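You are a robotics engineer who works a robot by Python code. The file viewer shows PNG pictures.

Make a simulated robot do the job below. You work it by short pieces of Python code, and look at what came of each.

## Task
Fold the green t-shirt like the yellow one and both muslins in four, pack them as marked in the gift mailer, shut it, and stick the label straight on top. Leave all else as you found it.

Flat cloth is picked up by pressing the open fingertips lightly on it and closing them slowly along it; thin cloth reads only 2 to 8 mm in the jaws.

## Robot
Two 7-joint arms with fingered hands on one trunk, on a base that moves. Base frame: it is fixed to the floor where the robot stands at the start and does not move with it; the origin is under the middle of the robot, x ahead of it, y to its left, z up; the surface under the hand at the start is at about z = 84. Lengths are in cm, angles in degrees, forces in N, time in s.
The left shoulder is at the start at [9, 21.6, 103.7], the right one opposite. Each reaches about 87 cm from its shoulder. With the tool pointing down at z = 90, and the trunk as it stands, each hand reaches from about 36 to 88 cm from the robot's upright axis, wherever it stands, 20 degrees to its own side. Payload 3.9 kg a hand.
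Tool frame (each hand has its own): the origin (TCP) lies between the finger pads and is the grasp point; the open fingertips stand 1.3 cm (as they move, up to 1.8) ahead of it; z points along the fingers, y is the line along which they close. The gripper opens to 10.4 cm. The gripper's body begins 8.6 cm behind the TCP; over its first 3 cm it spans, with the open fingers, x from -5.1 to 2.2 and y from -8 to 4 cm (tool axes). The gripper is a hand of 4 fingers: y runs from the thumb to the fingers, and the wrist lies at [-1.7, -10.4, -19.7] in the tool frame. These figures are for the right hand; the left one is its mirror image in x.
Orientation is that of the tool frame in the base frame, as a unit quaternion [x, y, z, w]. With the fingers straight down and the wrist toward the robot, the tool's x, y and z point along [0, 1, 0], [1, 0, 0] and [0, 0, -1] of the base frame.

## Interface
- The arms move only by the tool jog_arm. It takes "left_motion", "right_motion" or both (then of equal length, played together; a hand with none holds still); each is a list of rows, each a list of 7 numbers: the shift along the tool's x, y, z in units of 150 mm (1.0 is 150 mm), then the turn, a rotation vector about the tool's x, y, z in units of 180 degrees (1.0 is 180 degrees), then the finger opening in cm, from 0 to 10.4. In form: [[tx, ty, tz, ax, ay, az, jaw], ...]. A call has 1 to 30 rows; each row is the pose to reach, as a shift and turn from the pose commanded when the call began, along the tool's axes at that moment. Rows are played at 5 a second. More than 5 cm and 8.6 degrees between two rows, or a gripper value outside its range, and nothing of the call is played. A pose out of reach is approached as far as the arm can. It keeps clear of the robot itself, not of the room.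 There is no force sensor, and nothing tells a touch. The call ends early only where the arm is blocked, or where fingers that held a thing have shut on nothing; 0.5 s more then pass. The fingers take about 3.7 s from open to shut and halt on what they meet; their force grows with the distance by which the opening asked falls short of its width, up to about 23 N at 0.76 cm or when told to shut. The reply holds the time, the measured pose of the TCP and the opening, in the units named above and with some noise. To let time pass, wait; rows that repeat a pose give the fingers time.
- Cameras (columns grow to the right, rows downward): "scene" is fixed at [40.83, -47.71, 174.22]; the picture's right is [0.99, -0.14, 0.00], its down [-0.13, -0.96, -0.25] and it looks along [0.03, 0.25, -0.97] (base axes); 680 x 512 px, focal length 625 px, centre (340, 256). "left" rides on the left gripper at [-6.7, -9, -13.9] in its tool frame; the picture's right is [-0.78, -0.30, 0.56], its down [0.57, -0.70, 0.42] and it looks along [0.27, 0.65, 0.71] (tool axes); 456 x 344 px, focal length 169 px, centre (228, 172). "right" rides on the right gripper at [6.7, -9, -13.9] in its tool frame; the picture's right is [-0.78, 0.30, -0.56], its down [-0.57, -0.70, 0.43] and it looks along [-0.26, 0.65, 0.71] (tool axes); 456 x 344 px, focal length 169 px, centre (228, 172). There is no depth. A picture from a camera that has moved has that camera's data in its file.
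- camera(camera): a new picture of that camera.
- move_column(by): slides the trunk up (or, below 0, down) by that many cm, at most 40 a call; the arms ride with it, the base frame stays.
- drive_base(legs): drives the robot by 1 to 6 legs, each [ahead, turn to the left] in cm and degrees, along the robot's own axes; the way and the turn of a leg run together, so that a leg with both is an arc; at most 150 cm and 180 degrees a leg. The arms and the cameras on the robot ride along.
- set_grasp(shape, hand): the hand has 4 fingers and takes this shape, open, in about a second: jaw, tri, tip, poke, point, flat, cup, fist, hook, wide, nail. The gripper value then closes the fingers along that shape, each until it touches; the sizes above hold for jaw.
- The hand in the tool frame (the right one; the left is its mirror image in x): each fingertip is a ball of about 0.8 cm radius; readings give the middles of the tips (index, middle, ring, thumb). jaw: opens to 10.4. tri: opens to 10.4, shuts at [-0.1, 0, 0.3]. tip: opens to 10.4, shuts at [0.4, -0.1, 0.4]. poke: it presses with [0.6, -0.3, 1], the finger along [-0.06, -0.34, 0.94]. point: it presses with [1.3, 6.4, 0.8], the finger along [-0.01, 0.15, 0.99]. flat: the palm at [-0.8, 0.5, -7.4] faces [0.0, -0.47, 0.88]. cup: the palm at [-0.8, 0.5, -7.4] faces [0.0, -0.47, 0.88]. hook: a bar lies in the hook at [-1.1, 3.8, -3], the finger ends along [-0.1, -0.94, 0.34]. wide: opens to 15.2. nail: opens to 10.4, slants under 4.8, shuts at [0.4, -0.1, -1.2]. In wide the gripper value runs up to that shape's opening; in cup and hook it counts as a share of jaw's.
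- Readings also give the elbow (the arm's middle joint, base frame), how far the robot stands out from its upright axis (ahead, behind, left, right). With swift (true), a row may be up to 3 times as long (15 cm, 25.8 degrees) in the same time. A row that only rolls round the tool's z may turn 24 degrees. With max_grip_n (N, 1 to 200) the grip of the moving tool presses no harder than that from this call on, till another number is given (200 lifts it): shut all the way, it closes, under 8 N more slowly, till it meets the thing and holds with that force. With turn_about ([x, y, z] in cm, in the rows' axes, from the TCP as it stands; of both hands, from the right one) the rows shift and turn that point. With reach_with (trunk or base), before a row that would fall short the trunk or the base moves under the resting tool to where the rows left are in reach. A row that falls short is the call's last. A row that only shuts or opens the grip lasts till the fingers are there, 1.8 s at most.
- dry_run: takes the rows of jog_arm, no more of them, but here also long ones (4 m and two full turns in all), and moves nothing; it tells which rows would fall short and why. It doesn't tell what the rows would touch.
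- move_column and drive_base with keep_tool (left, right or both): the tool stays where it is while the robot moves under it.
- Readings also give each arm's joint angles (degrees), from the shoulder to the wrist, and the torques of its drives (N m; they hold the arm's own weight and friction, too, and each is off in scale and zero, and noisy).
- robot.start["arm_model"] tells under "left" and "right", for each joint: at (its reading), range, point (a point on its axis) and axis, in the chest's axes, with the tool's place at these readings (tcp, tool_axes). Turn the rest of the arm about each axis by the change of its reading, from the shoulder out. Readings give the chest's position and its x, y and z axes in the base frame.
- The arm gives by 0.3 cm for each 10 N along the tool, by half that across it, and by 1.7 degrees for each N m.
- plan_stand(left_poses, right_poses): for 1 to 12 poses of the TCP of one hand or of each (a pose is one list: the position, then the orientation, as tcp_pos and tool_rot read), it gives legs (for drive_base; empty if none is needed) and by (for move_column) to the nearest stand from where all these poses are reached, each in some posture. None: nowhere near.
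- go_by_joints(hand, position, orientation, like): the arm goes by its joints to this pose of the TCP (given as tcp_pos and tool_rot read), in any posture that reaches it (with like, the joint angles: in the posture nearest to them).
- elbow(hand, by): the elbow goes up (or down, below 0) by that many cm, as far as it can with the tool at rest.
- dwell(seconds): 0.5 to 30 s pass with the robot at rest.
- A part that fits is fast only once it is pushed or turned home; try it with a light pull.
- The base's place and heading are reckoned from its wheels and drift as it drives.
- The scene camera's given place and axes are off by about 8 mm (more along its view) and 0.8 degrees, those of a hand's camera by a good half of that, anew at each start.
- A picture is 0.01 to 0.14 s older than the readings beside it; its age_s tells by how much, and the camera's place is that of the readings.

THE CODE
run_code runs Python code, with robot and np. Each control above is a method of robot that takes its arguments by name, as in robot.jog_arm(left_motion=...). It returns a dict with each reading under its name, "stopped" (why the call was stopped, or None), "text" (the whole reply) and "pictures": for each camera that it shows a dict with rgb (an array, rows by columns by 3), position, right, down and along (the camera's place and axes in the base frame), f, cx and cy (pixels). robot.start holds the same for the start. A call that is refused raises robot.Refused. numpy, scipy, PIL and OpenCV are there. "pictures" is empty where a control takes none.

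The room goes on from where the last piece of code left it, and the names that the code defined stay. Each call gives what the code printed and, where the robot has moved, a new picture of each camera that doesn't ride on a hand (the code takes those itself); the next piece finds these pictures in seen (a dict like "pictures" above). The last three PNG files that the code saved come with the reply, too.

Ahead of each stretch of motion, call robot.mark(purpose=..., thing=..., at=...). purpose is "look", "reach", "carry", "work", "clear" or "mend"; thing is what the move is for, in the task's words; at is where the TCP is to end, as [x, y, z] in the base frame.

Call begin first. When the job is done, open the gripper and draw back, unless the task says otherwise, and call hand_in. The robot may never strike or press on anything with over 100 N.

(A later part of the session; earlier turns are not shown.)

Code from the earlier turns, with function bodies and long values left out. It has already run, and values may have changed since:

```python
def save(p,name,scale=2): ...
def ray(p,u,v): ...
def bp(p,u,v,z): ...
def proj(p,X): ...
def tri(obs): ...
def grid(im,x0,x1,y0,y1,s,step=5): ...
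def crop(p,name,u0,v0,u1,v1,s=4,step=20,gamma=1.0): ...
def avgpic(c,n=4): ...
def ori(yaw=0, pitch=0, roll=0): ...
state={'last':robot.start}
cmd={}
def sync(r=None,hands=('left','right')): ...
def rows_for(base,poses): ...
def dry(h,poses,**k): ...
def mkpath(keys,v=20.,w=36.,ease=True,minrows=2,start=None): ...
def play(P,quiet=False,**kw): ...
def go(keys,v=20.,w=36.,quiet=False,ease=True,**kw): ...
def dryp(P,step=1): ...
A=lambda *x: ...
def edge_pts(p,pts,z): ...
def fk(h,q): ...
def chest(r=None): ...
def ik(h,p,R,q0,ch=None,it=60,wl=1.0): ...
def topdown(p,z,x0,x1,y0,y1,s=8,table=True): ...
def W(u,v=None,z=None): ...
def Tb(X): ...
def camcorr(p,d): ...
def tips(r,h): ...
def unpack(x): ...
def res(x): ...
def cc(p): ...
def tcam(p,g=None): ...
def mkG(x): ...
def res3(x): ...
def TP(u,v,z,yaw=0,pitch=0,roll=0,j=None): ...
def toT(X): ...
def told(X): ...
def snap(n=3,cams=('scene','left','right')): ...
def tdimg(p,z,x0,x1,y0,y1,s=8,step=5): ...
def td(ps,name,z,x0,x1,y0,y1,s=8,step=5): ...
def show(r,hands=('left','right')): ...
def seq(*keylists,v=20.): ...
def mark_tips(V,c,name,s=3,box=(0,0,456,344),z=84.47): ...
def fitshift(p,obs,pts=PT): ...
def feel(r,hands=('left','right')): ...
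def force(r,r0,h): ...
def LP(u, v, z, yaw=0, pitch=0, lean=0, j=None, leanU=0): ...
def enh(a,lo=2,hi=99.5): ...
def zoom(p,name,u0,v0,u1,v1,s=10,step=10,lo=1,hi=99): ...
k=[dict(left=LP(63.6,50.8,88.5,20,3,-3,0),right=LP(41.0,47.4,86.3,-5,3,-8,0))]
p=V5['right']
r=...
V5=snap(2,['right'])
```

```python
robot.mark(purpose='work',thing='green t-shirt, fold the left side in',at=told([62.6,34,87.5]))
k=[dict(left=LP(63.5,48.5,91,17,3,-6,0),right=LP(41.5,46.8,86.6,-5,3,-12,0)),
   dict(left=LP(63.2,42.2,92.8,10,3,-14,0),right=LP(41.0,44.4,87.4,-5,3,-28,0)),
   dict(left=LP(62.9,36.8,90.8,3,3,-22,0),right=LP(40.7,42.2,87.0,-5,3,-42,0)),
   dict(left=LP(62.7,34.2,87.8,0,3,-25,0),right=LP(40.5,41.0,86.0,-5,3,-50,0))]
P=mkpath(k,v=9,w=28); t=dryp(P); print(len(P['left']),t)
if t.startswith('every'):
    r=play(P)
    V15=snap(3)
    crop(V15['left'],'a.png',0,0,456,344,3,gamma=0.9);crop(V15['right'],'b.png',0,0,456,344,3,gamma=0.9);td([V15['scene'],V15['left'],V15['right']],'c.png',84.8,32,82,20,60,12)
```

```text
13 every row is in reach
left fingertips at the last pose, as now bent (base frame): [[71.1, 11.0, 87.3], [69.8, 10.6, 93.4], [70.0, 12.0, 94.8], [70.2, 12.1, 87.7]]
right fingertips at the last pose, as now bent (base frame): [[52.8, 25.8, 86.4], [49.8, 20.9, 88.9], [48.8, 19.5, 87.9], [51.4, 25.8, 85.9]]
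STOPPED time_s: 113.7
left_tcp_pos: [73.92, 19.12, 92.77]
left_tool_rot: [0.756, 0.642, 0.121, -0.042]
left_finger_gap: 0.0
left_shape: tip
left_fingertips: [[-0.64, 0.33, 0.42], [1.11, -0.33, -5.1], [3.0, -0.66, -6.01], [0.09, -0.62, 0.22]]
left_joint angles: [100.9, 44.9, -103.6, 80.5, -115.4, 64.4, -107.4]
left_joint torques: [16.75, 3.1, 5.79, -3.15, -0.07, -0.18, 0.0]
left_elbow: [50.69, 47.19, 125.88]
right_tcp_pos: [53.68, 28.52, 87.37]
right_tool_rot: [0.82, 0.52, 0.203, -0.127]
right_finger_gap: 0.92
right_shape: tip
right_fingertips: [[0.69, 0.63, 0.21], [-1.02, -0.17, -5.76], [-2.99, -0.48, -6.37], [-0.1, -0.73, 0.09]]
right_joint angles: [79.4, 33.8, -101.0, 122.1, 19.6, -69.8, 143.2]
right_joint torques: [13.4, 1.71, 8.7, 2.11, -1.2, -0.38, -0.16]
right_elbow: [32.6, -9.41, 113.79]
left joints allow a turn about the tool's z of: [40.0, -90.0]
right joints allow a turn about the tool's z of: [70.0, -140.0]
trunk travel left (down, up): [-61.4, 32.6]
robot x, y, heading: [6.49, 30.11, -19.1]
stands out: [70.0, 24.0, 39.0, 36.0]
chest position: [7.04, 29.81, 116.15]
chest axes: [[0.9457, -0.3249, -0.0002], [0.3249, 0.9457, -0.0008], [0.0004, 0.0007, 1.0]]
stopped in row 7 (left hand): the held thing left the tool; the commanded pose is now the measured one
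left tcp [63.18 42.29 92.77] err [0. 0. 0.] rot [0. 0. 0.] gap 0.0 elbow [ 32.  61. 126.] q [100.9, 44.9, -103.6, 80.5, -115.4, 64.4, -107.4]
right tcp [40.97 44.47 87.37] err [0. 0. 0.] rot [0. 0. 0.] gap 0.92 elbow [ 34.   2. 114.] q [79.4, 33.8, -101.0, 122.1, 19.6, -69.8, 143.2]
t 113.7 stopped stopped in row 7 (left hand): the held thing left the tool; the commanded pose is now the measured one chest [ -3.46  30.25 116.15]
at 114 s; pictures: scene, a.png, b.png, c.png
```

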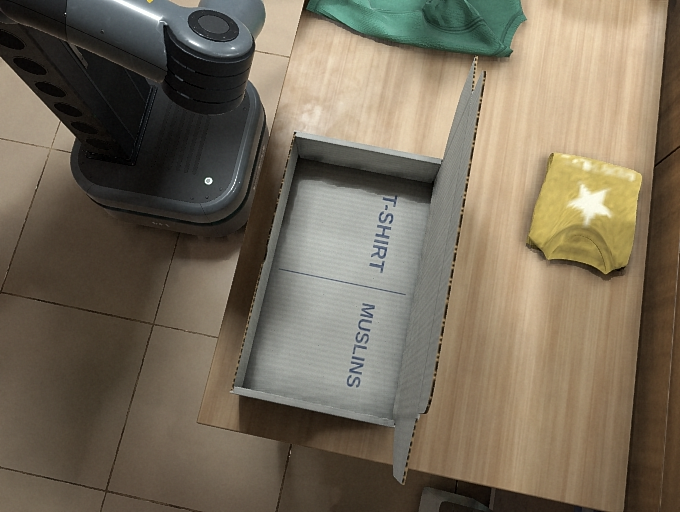

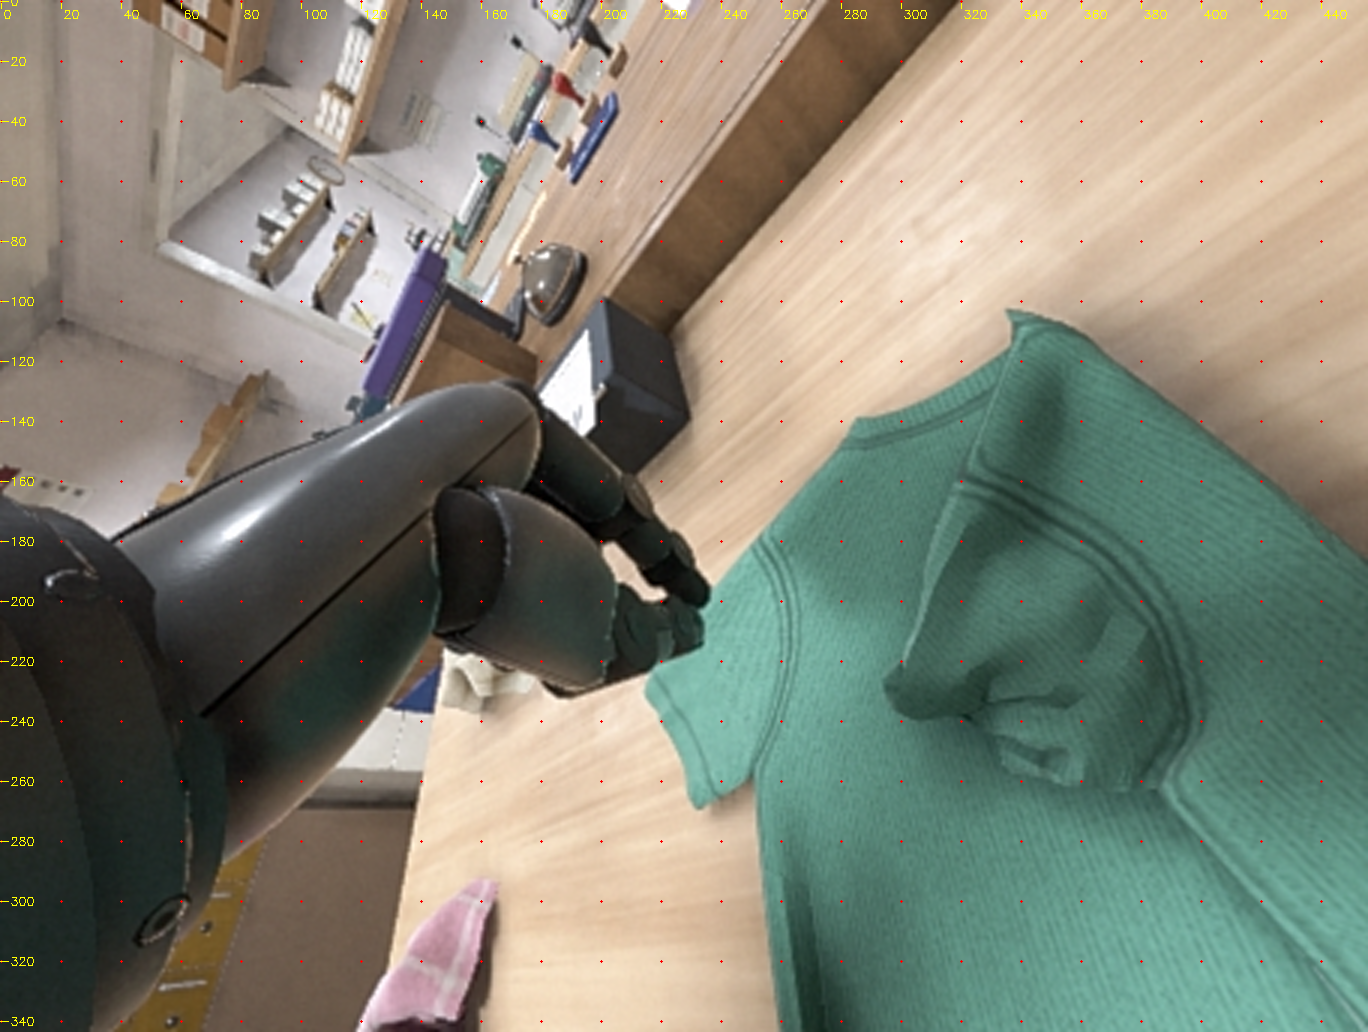

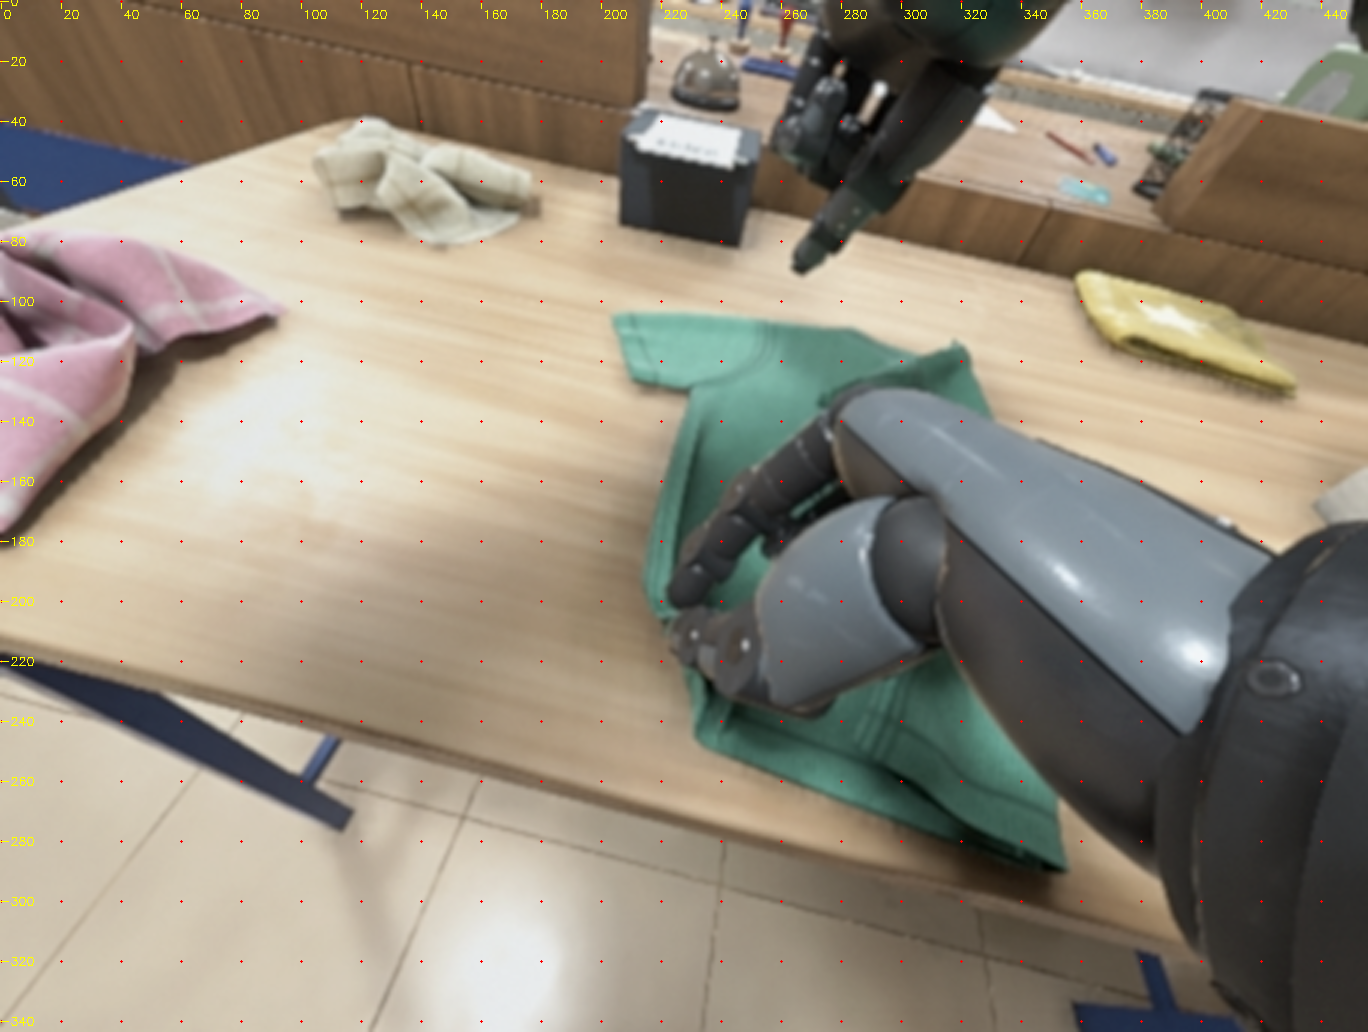

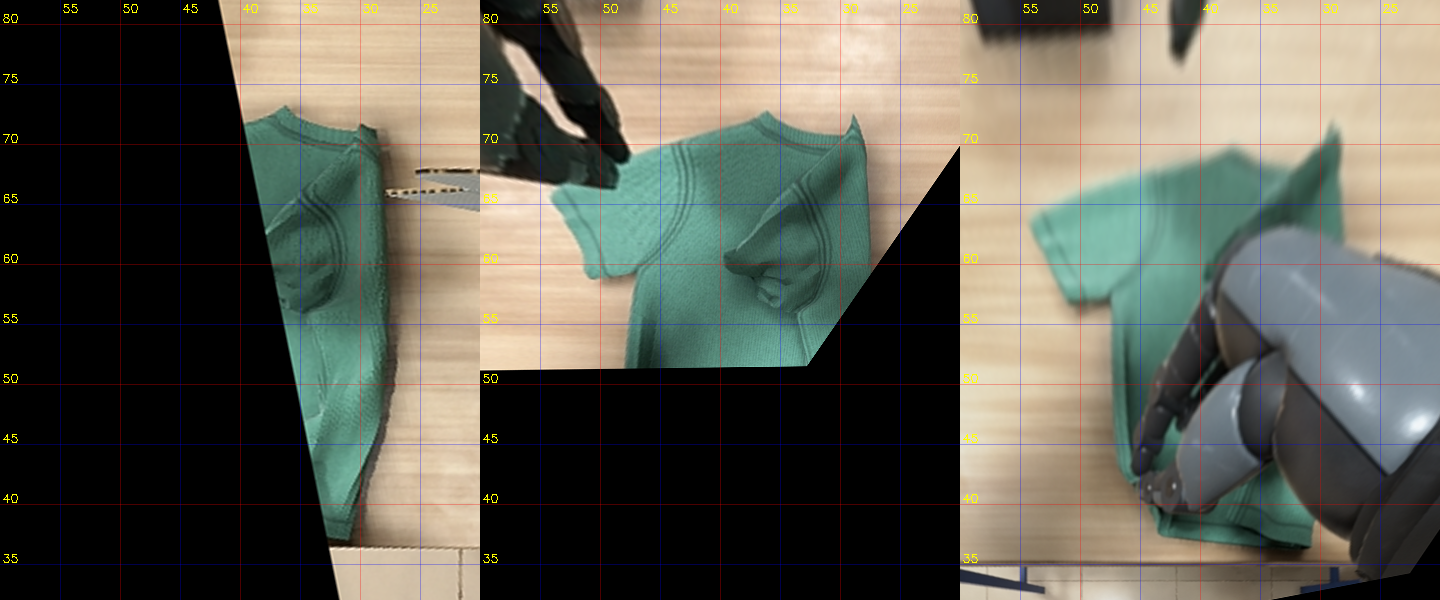

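```python
robot.mark(purpose='mend',thing='green t-shirt, left sleeve corner',at=told([63.3,52,85.3]))
cmd['right']=(cmd['right'][0],cmd['right'][1],0.0)
r=robot.set_grasp(shape='jaw',hand='left'); state['last']=r; cmd['left']=(cmd['left'][0],cmd['left'][1],10.4)
r=go([dict(left=LP(63.3,50.5,90,26,1,-2,4.6),t=1.9),dict(left=LP(63.3,52,87.3,30,1.5,0,4.3),v=8)],quiet=True,max_grip_n=200)
V14=snap(2,['left']); mark_tips(V14,'left','a.png',5,(160,130,330,300)); rfree=r; feel(r)
```

```text
left z 87.28 err -0.02 rot [-0.1 -0.2  0.1] gap 4.32 [[-0.84, 2.83, 0.42], [1.07, 2.86, 0.41], [3.22, 3.02, 0.02], [-0.07, -3.11, 0.3]] [16.3, 3.46, 5.54, -1.98, 0.1, -0.21, 0.01]
right z 87.37 err 0.00 rot [0. 0. 0.] gap 0.68 [[0.67, 0.49, 0.24], [-1.02, -0.17, -5.76], [-2.99, -0.48, -6.37], [-0.16, -0.47, 0.08]] [13.48, 1.97, 8.61, 2.37, -1.31, -0.31, -0.13]
at 118 s; pictures: scene, a.png
```

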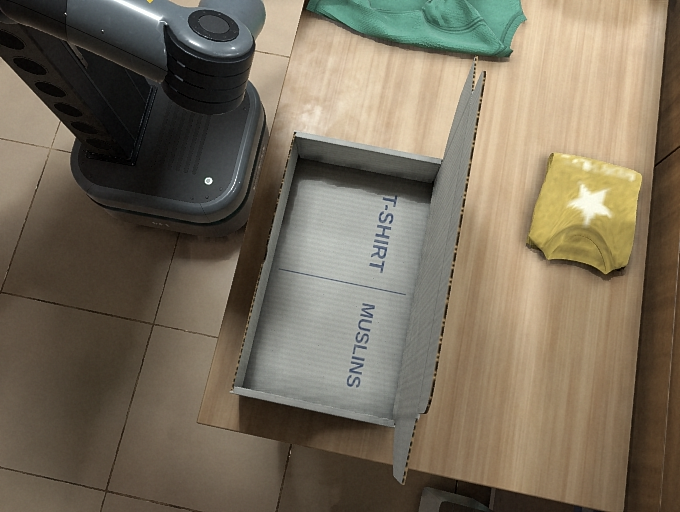

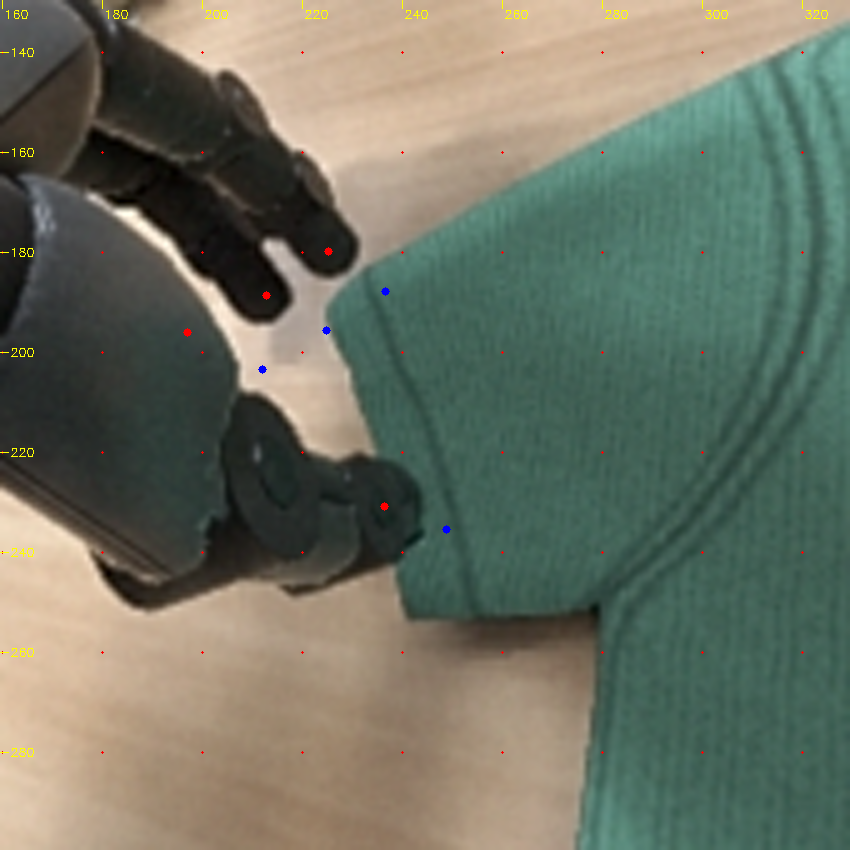

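```python
r=go([dict(left=LP(63.8,51.85,85.3,30,1.5,0,4.3))],v=4,quiet=True); feel(r,['left'])
robot.mark(purpose='work',thing='green t-shirt, fold the left side in',at=told([62.6,34,87.5]))
r=go([dict(left=LP(63.8,51.85,85.25,30,2,0,0),t=2.3),dict(left=(None,None,0),t=0.4)],ease=False,quiet=True); feel(r,['left'])
V5=snap(1,['left']); zoom(V5['left'],'a.png',160,140,320,290,6)
k=[dict(left=LP(63.6,49.5,89.8,25,2,-6,0)),
   dict(left=LP(63.2,42.4,92.6,14,2,-20,0),right=LP(41.0,44.0,87.4,-5,3,-32,0)),
   dict(left=LP(62.9,37.0,90.8,4,2,-32,0),right=LP(40.7,42.2,87.0,-5,3,-44,0)),
   dict(left=LP(62.7,34.4,87.8,0,2,-40,0),right=LP(40.5,41.0,86.0,-5,3,-50,0))]
P=mkpath(k,v=9,w=28); t=dryp(P); print(len(P['left']),t)
if t.startswith('every') and r['left_finger_gap']>0.2:
    r=play(P)
    V15=snap(3)
    crop(V15['right'],'b.png',0,0,456,344,3,gamma=0.9);td([V15['scene'],V15['left'],V15['right']],'c.png',84.8,32,82,20,60,12)
```

```text
left z 85.53 err 0.23 rot [-0.  -0.1  0.1] gap 4.33 [[-0.84, 2.83, 0.42], [1.09, 3.01, 0.37], [3.22, 3.02, 0.02], [-0.07, -3.11, 0.3]] [15.32, 3.26, 5.45, -1.45, 0.17, -0.45, 0.02]
left z 85.45 err 0.20 rot [-0.2 -0.1  0.1] gap 0.34 [[-0.81, 1.2, 0.38], [1.1, 1.0, 0.36], [2.99, 0.43, 0.0], [-0.01, -0.41, 0.02]] [15.35, 3.56, 4.61, -1.02, 0.12, -0.04, -0.04]
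15 every row is in reach
left fingertips at the last pose, as now bent (base frame): [[71.8, 11.2, 87.0], [72.2, 12.6, 88.2], [72.0, 13.9, 89.7], [70.6, 12.0, 87.7]]
right fingertips at the last pose, as now bent (base frame): [[52.7, 25.8, 86.4], [49.8, 20.9, 88.9], [48.8, 19.4, 87.9], [51.5, 25.6, 85.8]]
left tcp [62.69 34.44 87.72] err [-0.01  0.04 -0.08] rot [-0.2  0.2 -0.2] gap 0.31 elbow [ 34.  47. 120.] q [98.4, 15.4, -106.8, 56.9, -118.9, 77.3, -123.2]
right tcp [40.42 41.05 86.09] err [-0.08  0.05  0.09] rot [-0.  -0.2 -0.2] gap 0.68 elbow [ 26.  -8. 105.] q [52.9, 47.1, -93.8, 122.6, -12.8, -50.5, 151.6]
t 127.0 stopped None chest [ -3.44  30.2  116.17]
at 127 s; pictures: scene, a.png, b.png, c.png
```

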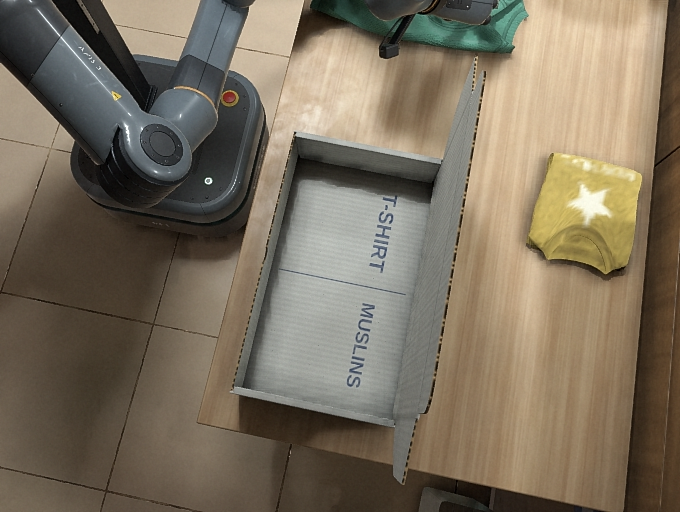

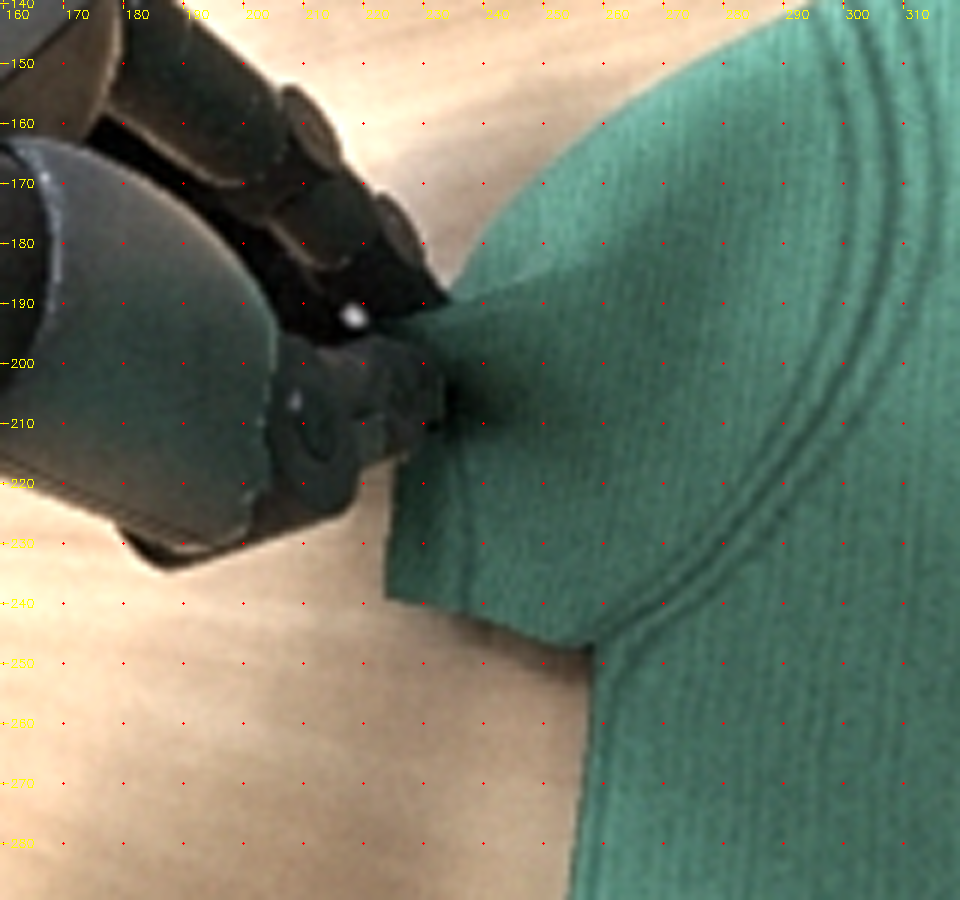

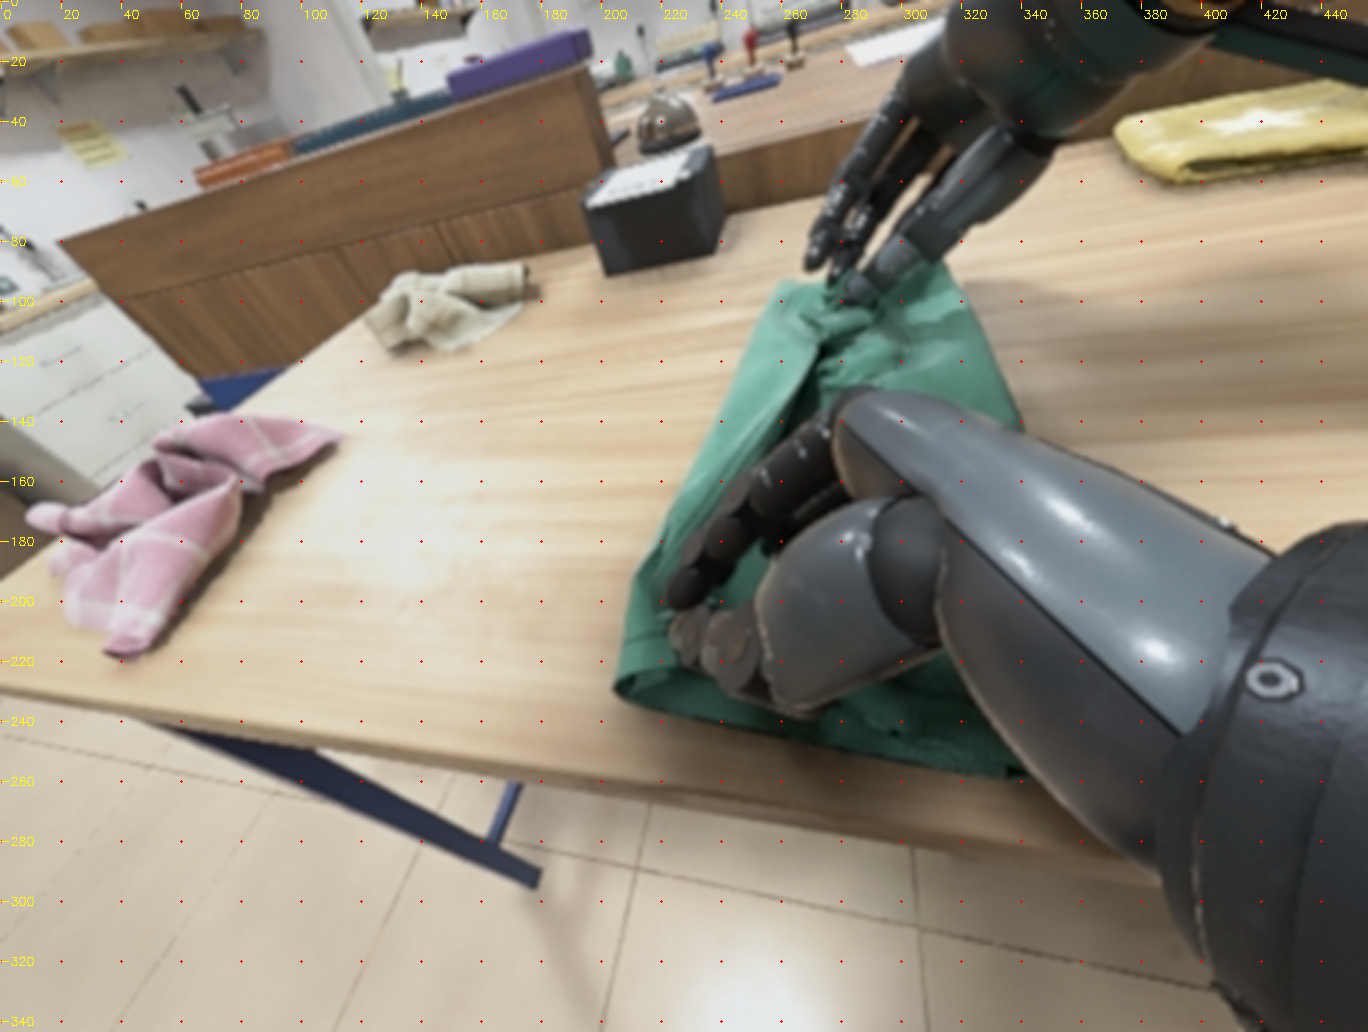

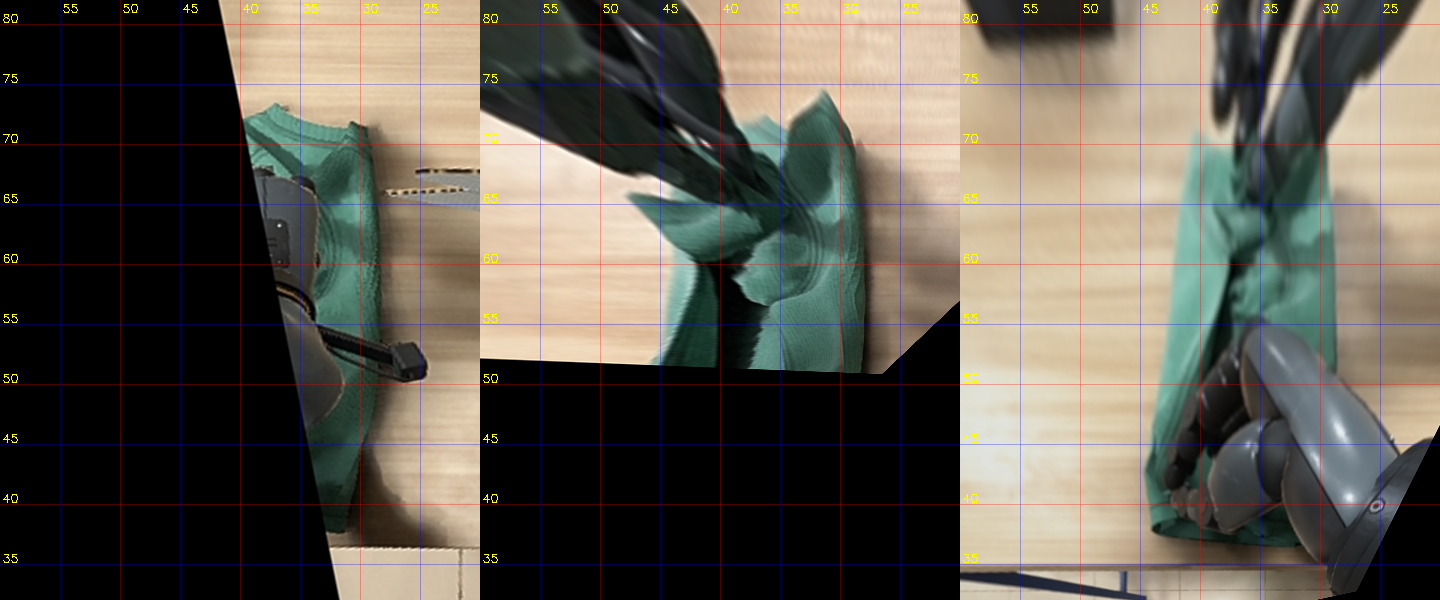

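```python
crop(V15['left'],'a.png',0,0,456,344,3,gamma=0.8)
robot.mark(purpose='clear',thing='green t-shirt, left side',at=told([64,42,99]))
k=[dict(left=LP(62.6,33.7,87.2,0,2,-40,0),right=LP(40.2,40.4,85.6,-5,3,-52,0),v=4),
   dict(left=LP(62.6,33.3,87.2,0,2,-40,3.6),right=LP(40.4,40.1,85.7,-5,3,-52,3.2),t=1.4),
   dict(left=LP(62.8,32.5,91,0,2,-30,4),right=LP(41,37.5,89,-5,3,-40,3.6)),
   dict(left=LP(65,42,100,0,0,0,4),right=LP(50,25,100,0,0,-10,4))]
P=mkpath(k,v=15,w=35); t=dryp(P); print(len(P['left']),t)
if t.startswith('every'):
    r=play(P)
    V16=snap(3)
    crop(V16['left'],'a.png',0,0,456,344,3,gamma=0.9);crop(V16['right'],'b.png',0,0,456,344,3,gamma=0.9);td([V16['scene'],V16['left'],V16['right']],'c.png',84.8,32,82,20,60,12)
```

```text
18 every row is in reach
left fingertips at the last pose, as now bent (base frame): [[76.3, 17.1, 99.6], [76.8, 19.0, 99.6], [76.9, 21.0, 100.0], [75.3, 18.3, 100.0]]
right fingertips at the last pose, as now bent (base frame): [[56.4, 7.7, 100.0], [54.8, 5.3, 105.5], [53.9, 3.5, 105.8], [55.1, 7.2, 99.9]]
left tcp [65.04 41.99 99.97] err [ 0.04 -0.01 -0.03] rot [ 0.   0.2 -0. ] gap 3.79 elbow [ 30.  66. 126.] q [95.9, 55.9, -90.9, 77.2, -99.5, 55.5, -132.3]
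right tcp [ 49.88  24.93 100.08] err [-0.12 -0.07  0.08] rot [-0.   0.1 -0. ] gap 3.88 elbow [ 26. -12. 123.] q [85.5, 70.4, -84.6, 132.6, 53.8, -64.7, 96.2]
t 132.5 stopped None chest [ -3.43  30.16 116.44]
at 133 s; pictures: scene, a.png, b.png, c.png
```

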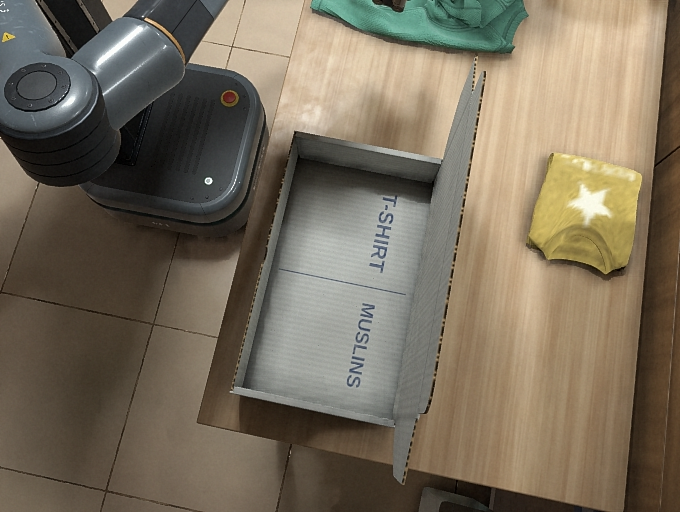

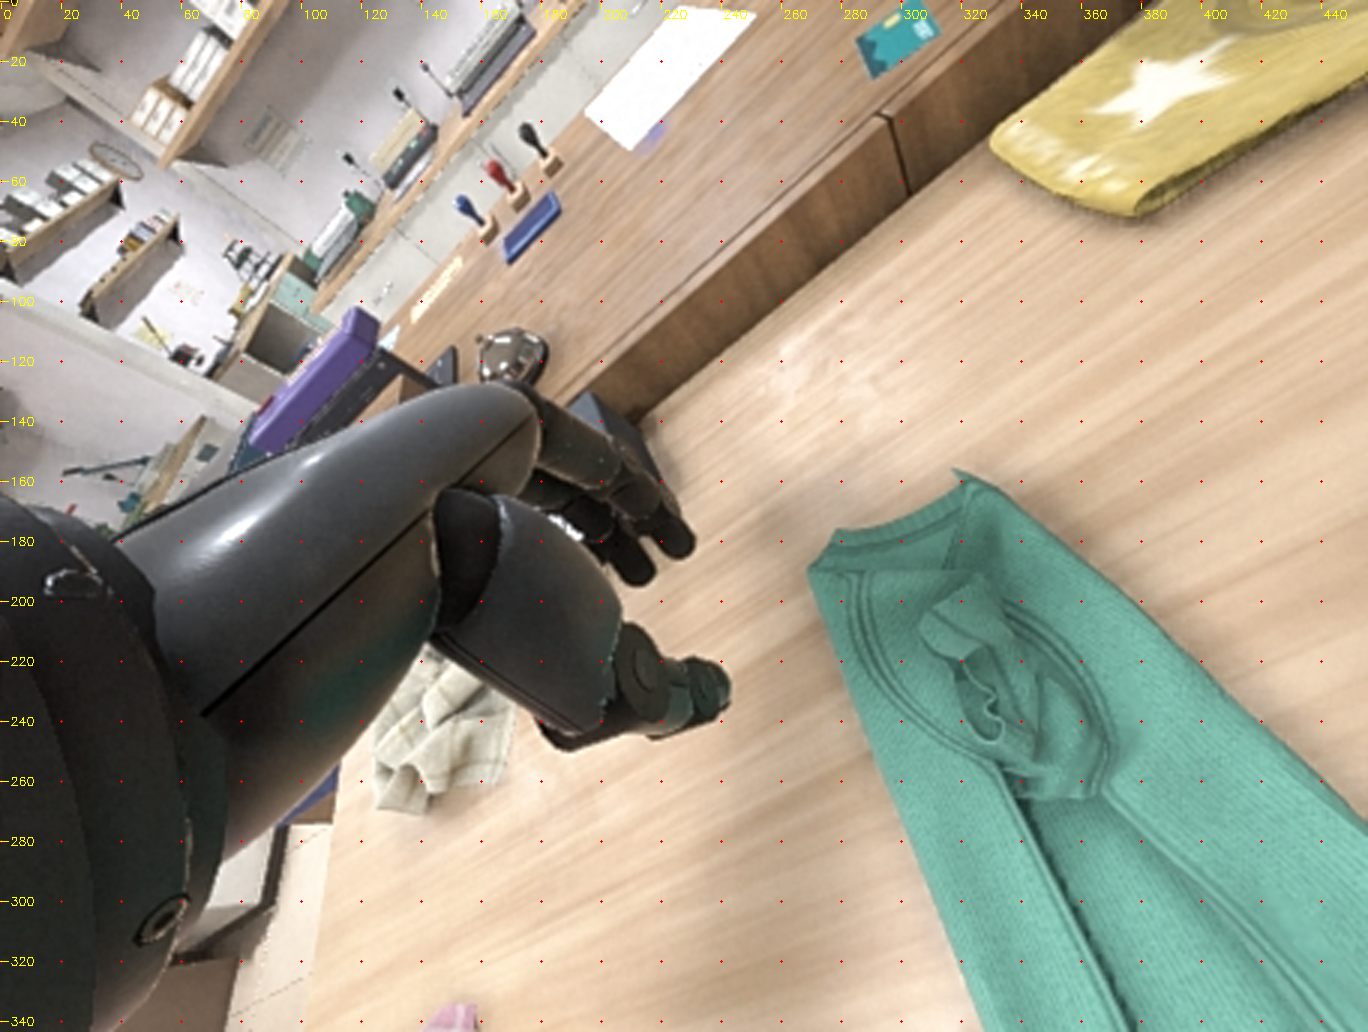

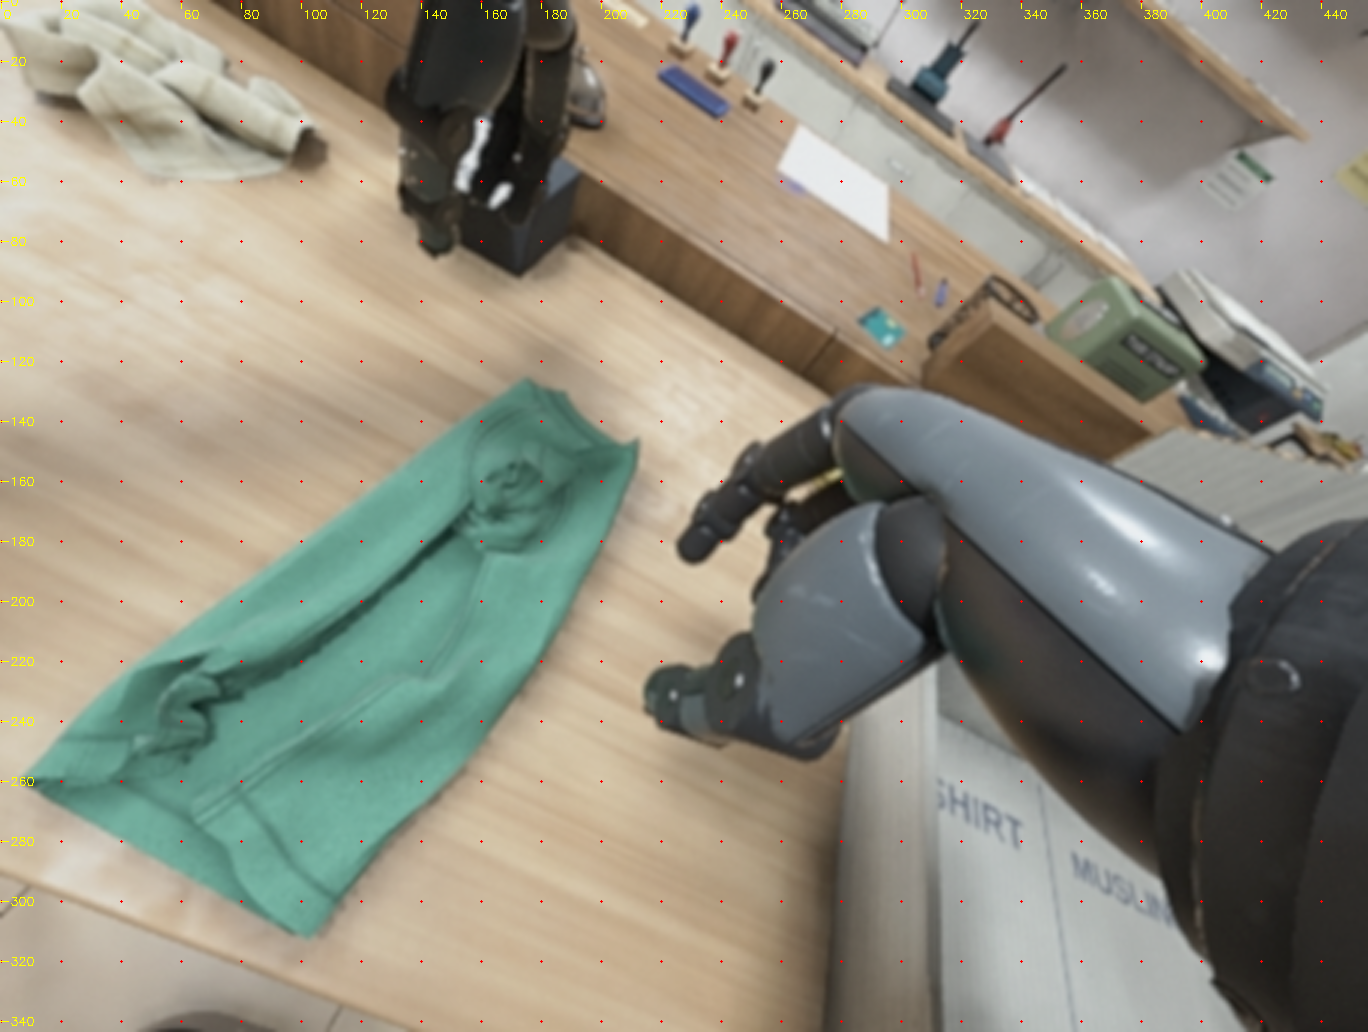

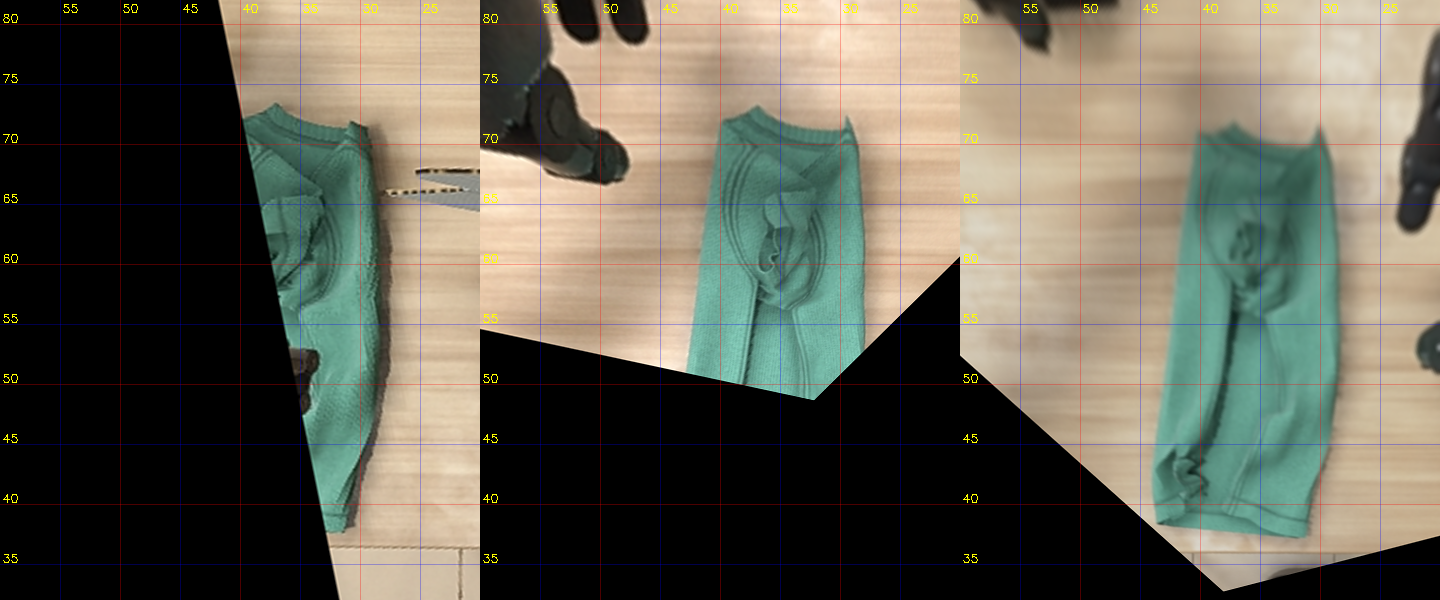

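```python
robot.mark(purpose='reach',thing='green t-shirt, collar end',at=told([67.6,35.0,85.4]))
r=robot.set_grasp(shape='jaw',hand='right'); state['last']=r; cmd['right']=(cmd['right'][0],cmd['right'][1],10.4)
k=[dict(left=LP(58,58,103,-5,0,0,4),right=LP(60,29,97,-3,-2,-4,6.5),t=1.2),
   dict(left=LP(55,63,103,-5,0,0,4),right=LP(67.4,34.8,91,-5,-5,0,4.6),t=0.9),
   dict(right=LP(67.6,35.0,88,-5,-5,0,4.4),v=8)]
P=mkpath(k,v=18,w=35); t=dryp(P); print(len(P['left']),t)
if t.startswith('every'):
    r=play(P,max_grip_n=200); rfree=r
    V17=snap(3)
    mark_tips(V17,'right','a.png',5,(120,100,330,300),z=84.2);crop(V17['left'],'b.png',0,0,456,344,3,gamma=0.9);td([V17['scene'],V17['left'],V17['right']],'c.png',84.8,32,82,20,60,12)
```

```text
15 every row is in reach
left fingertips at the last pose, as now bent (base frame): [[75.1, 39.5, 102.6], [76.0, 41.2, 102.6], [76.9, 43.1, 102.9], [70.5, 42.5, 102.7]]
right fingertips at the last pose, as now bent (base frame): [[81.4, 9.5, 87.3], [80.5, 7.4, 87.2], [79.4, 5.2, 87.5], [70.2, 13.3, 88.5]]
left tcp [ 55.06  62.99 102.94] err [ 0.06 -0.01 -0.06] rot [-0.2  0.4 -0.1] gap 3.81 elbow [ 13.  79. 126.] q [88.9, 97.0, -89.1, 98.6, -84.6, 48.5, -162.8]
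right tcp [67.52 35.06 88.08] err [-0.08  0.06  0.08] rot [-0.   0.3 -0.2] gap 4.39 elbow [ 35.   9. 116.] q [87.3, 20.9, -93.3, 64.5, 64.4, -59.9, 78.7]
t 137.3 stopped None chest [ -3.45  30.19 116.1 ]
at 137 s; pictures: scene, a.png, b.png, c.png
```

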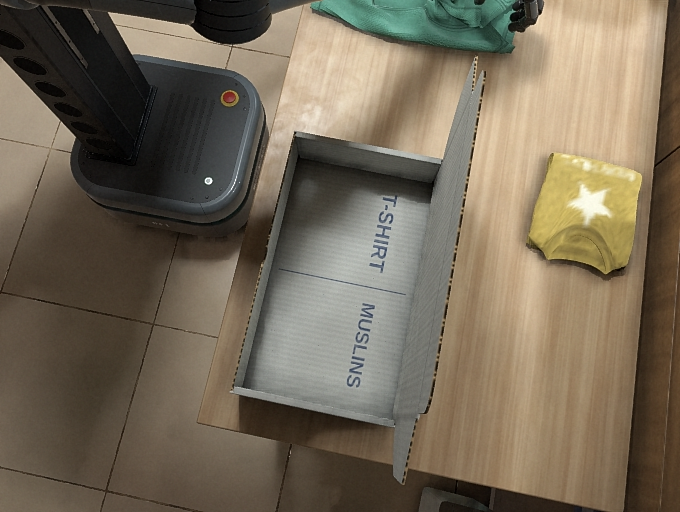

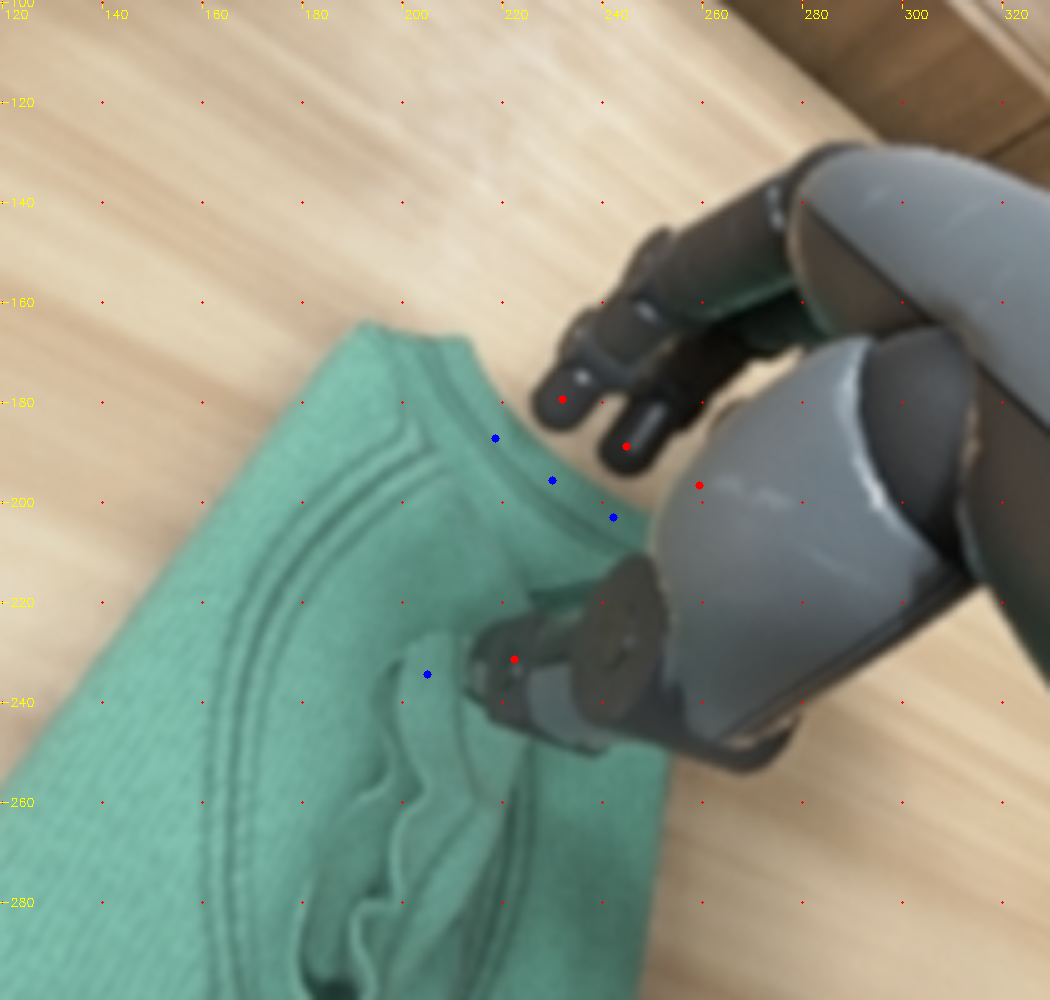

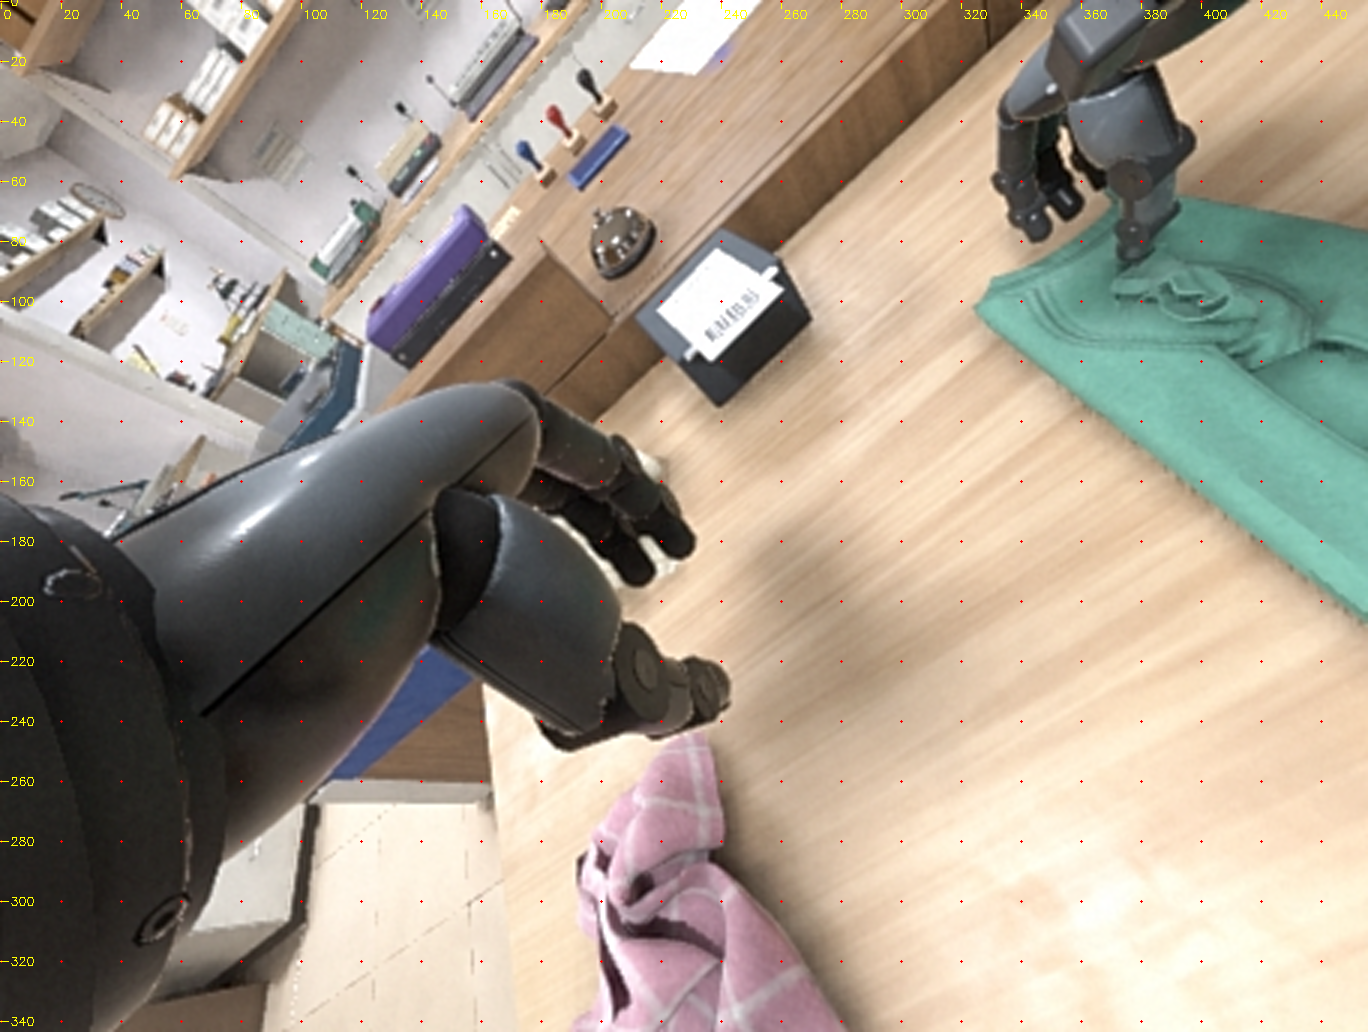

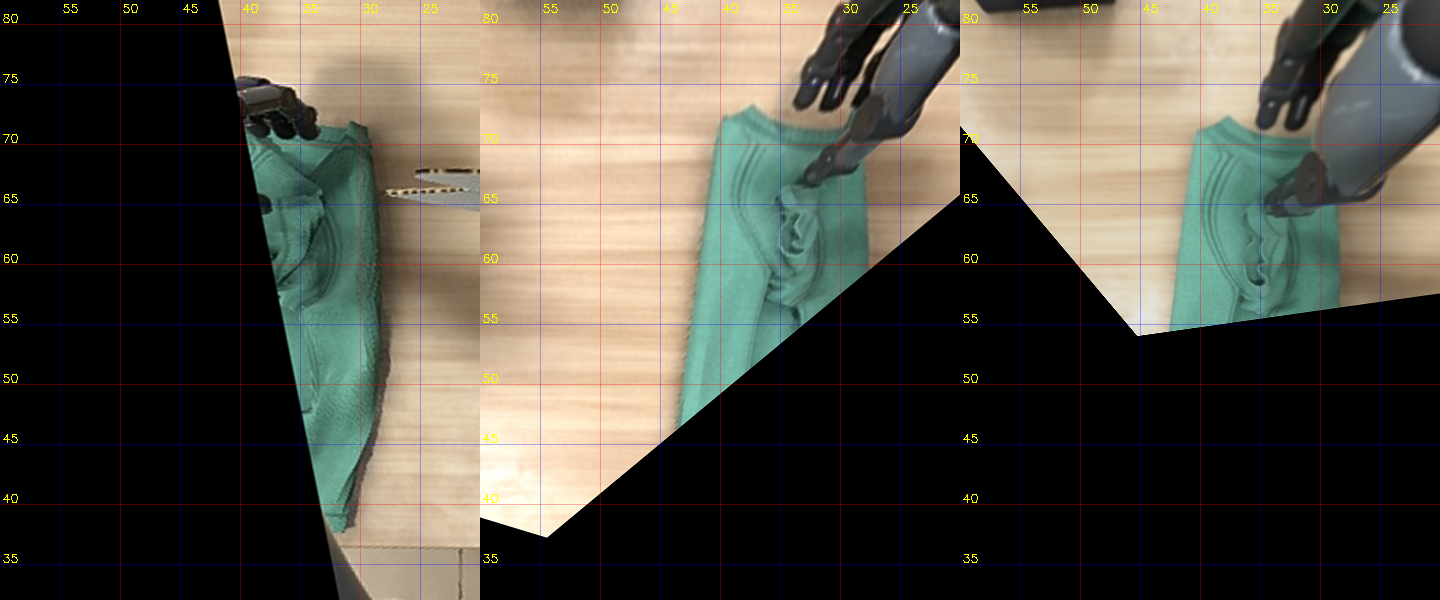

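```python
r=go([dict(right=LP(68.0,35.3,85.4,-5,-5,0,4.1))],v=4,quiet=True); feel(r,['right']); print(force(r,rfree,'right'))
V17=snap(2); zoom(V17['left'],'a.png',310,30,450,150,8); zoom(V17['right'],'b.png',160,130,310,280,6)
```

```text
right z 85.47 err 0.07 rot [-0.1 -0.1 -0.1] gap 4.2 [[0.88, 2.74, 0.39], [-1.11, 2.81, 0.44], [-3.14, 2.92, -0.03], [-0.05, -3.09, 0.31]] [19.76, 4.66, 6.7, -1.07, -1.26, 0.07, -0.05]
[0.17 0.05 0.33]
at 139 s; pictures: scene, a.png, b.png
```

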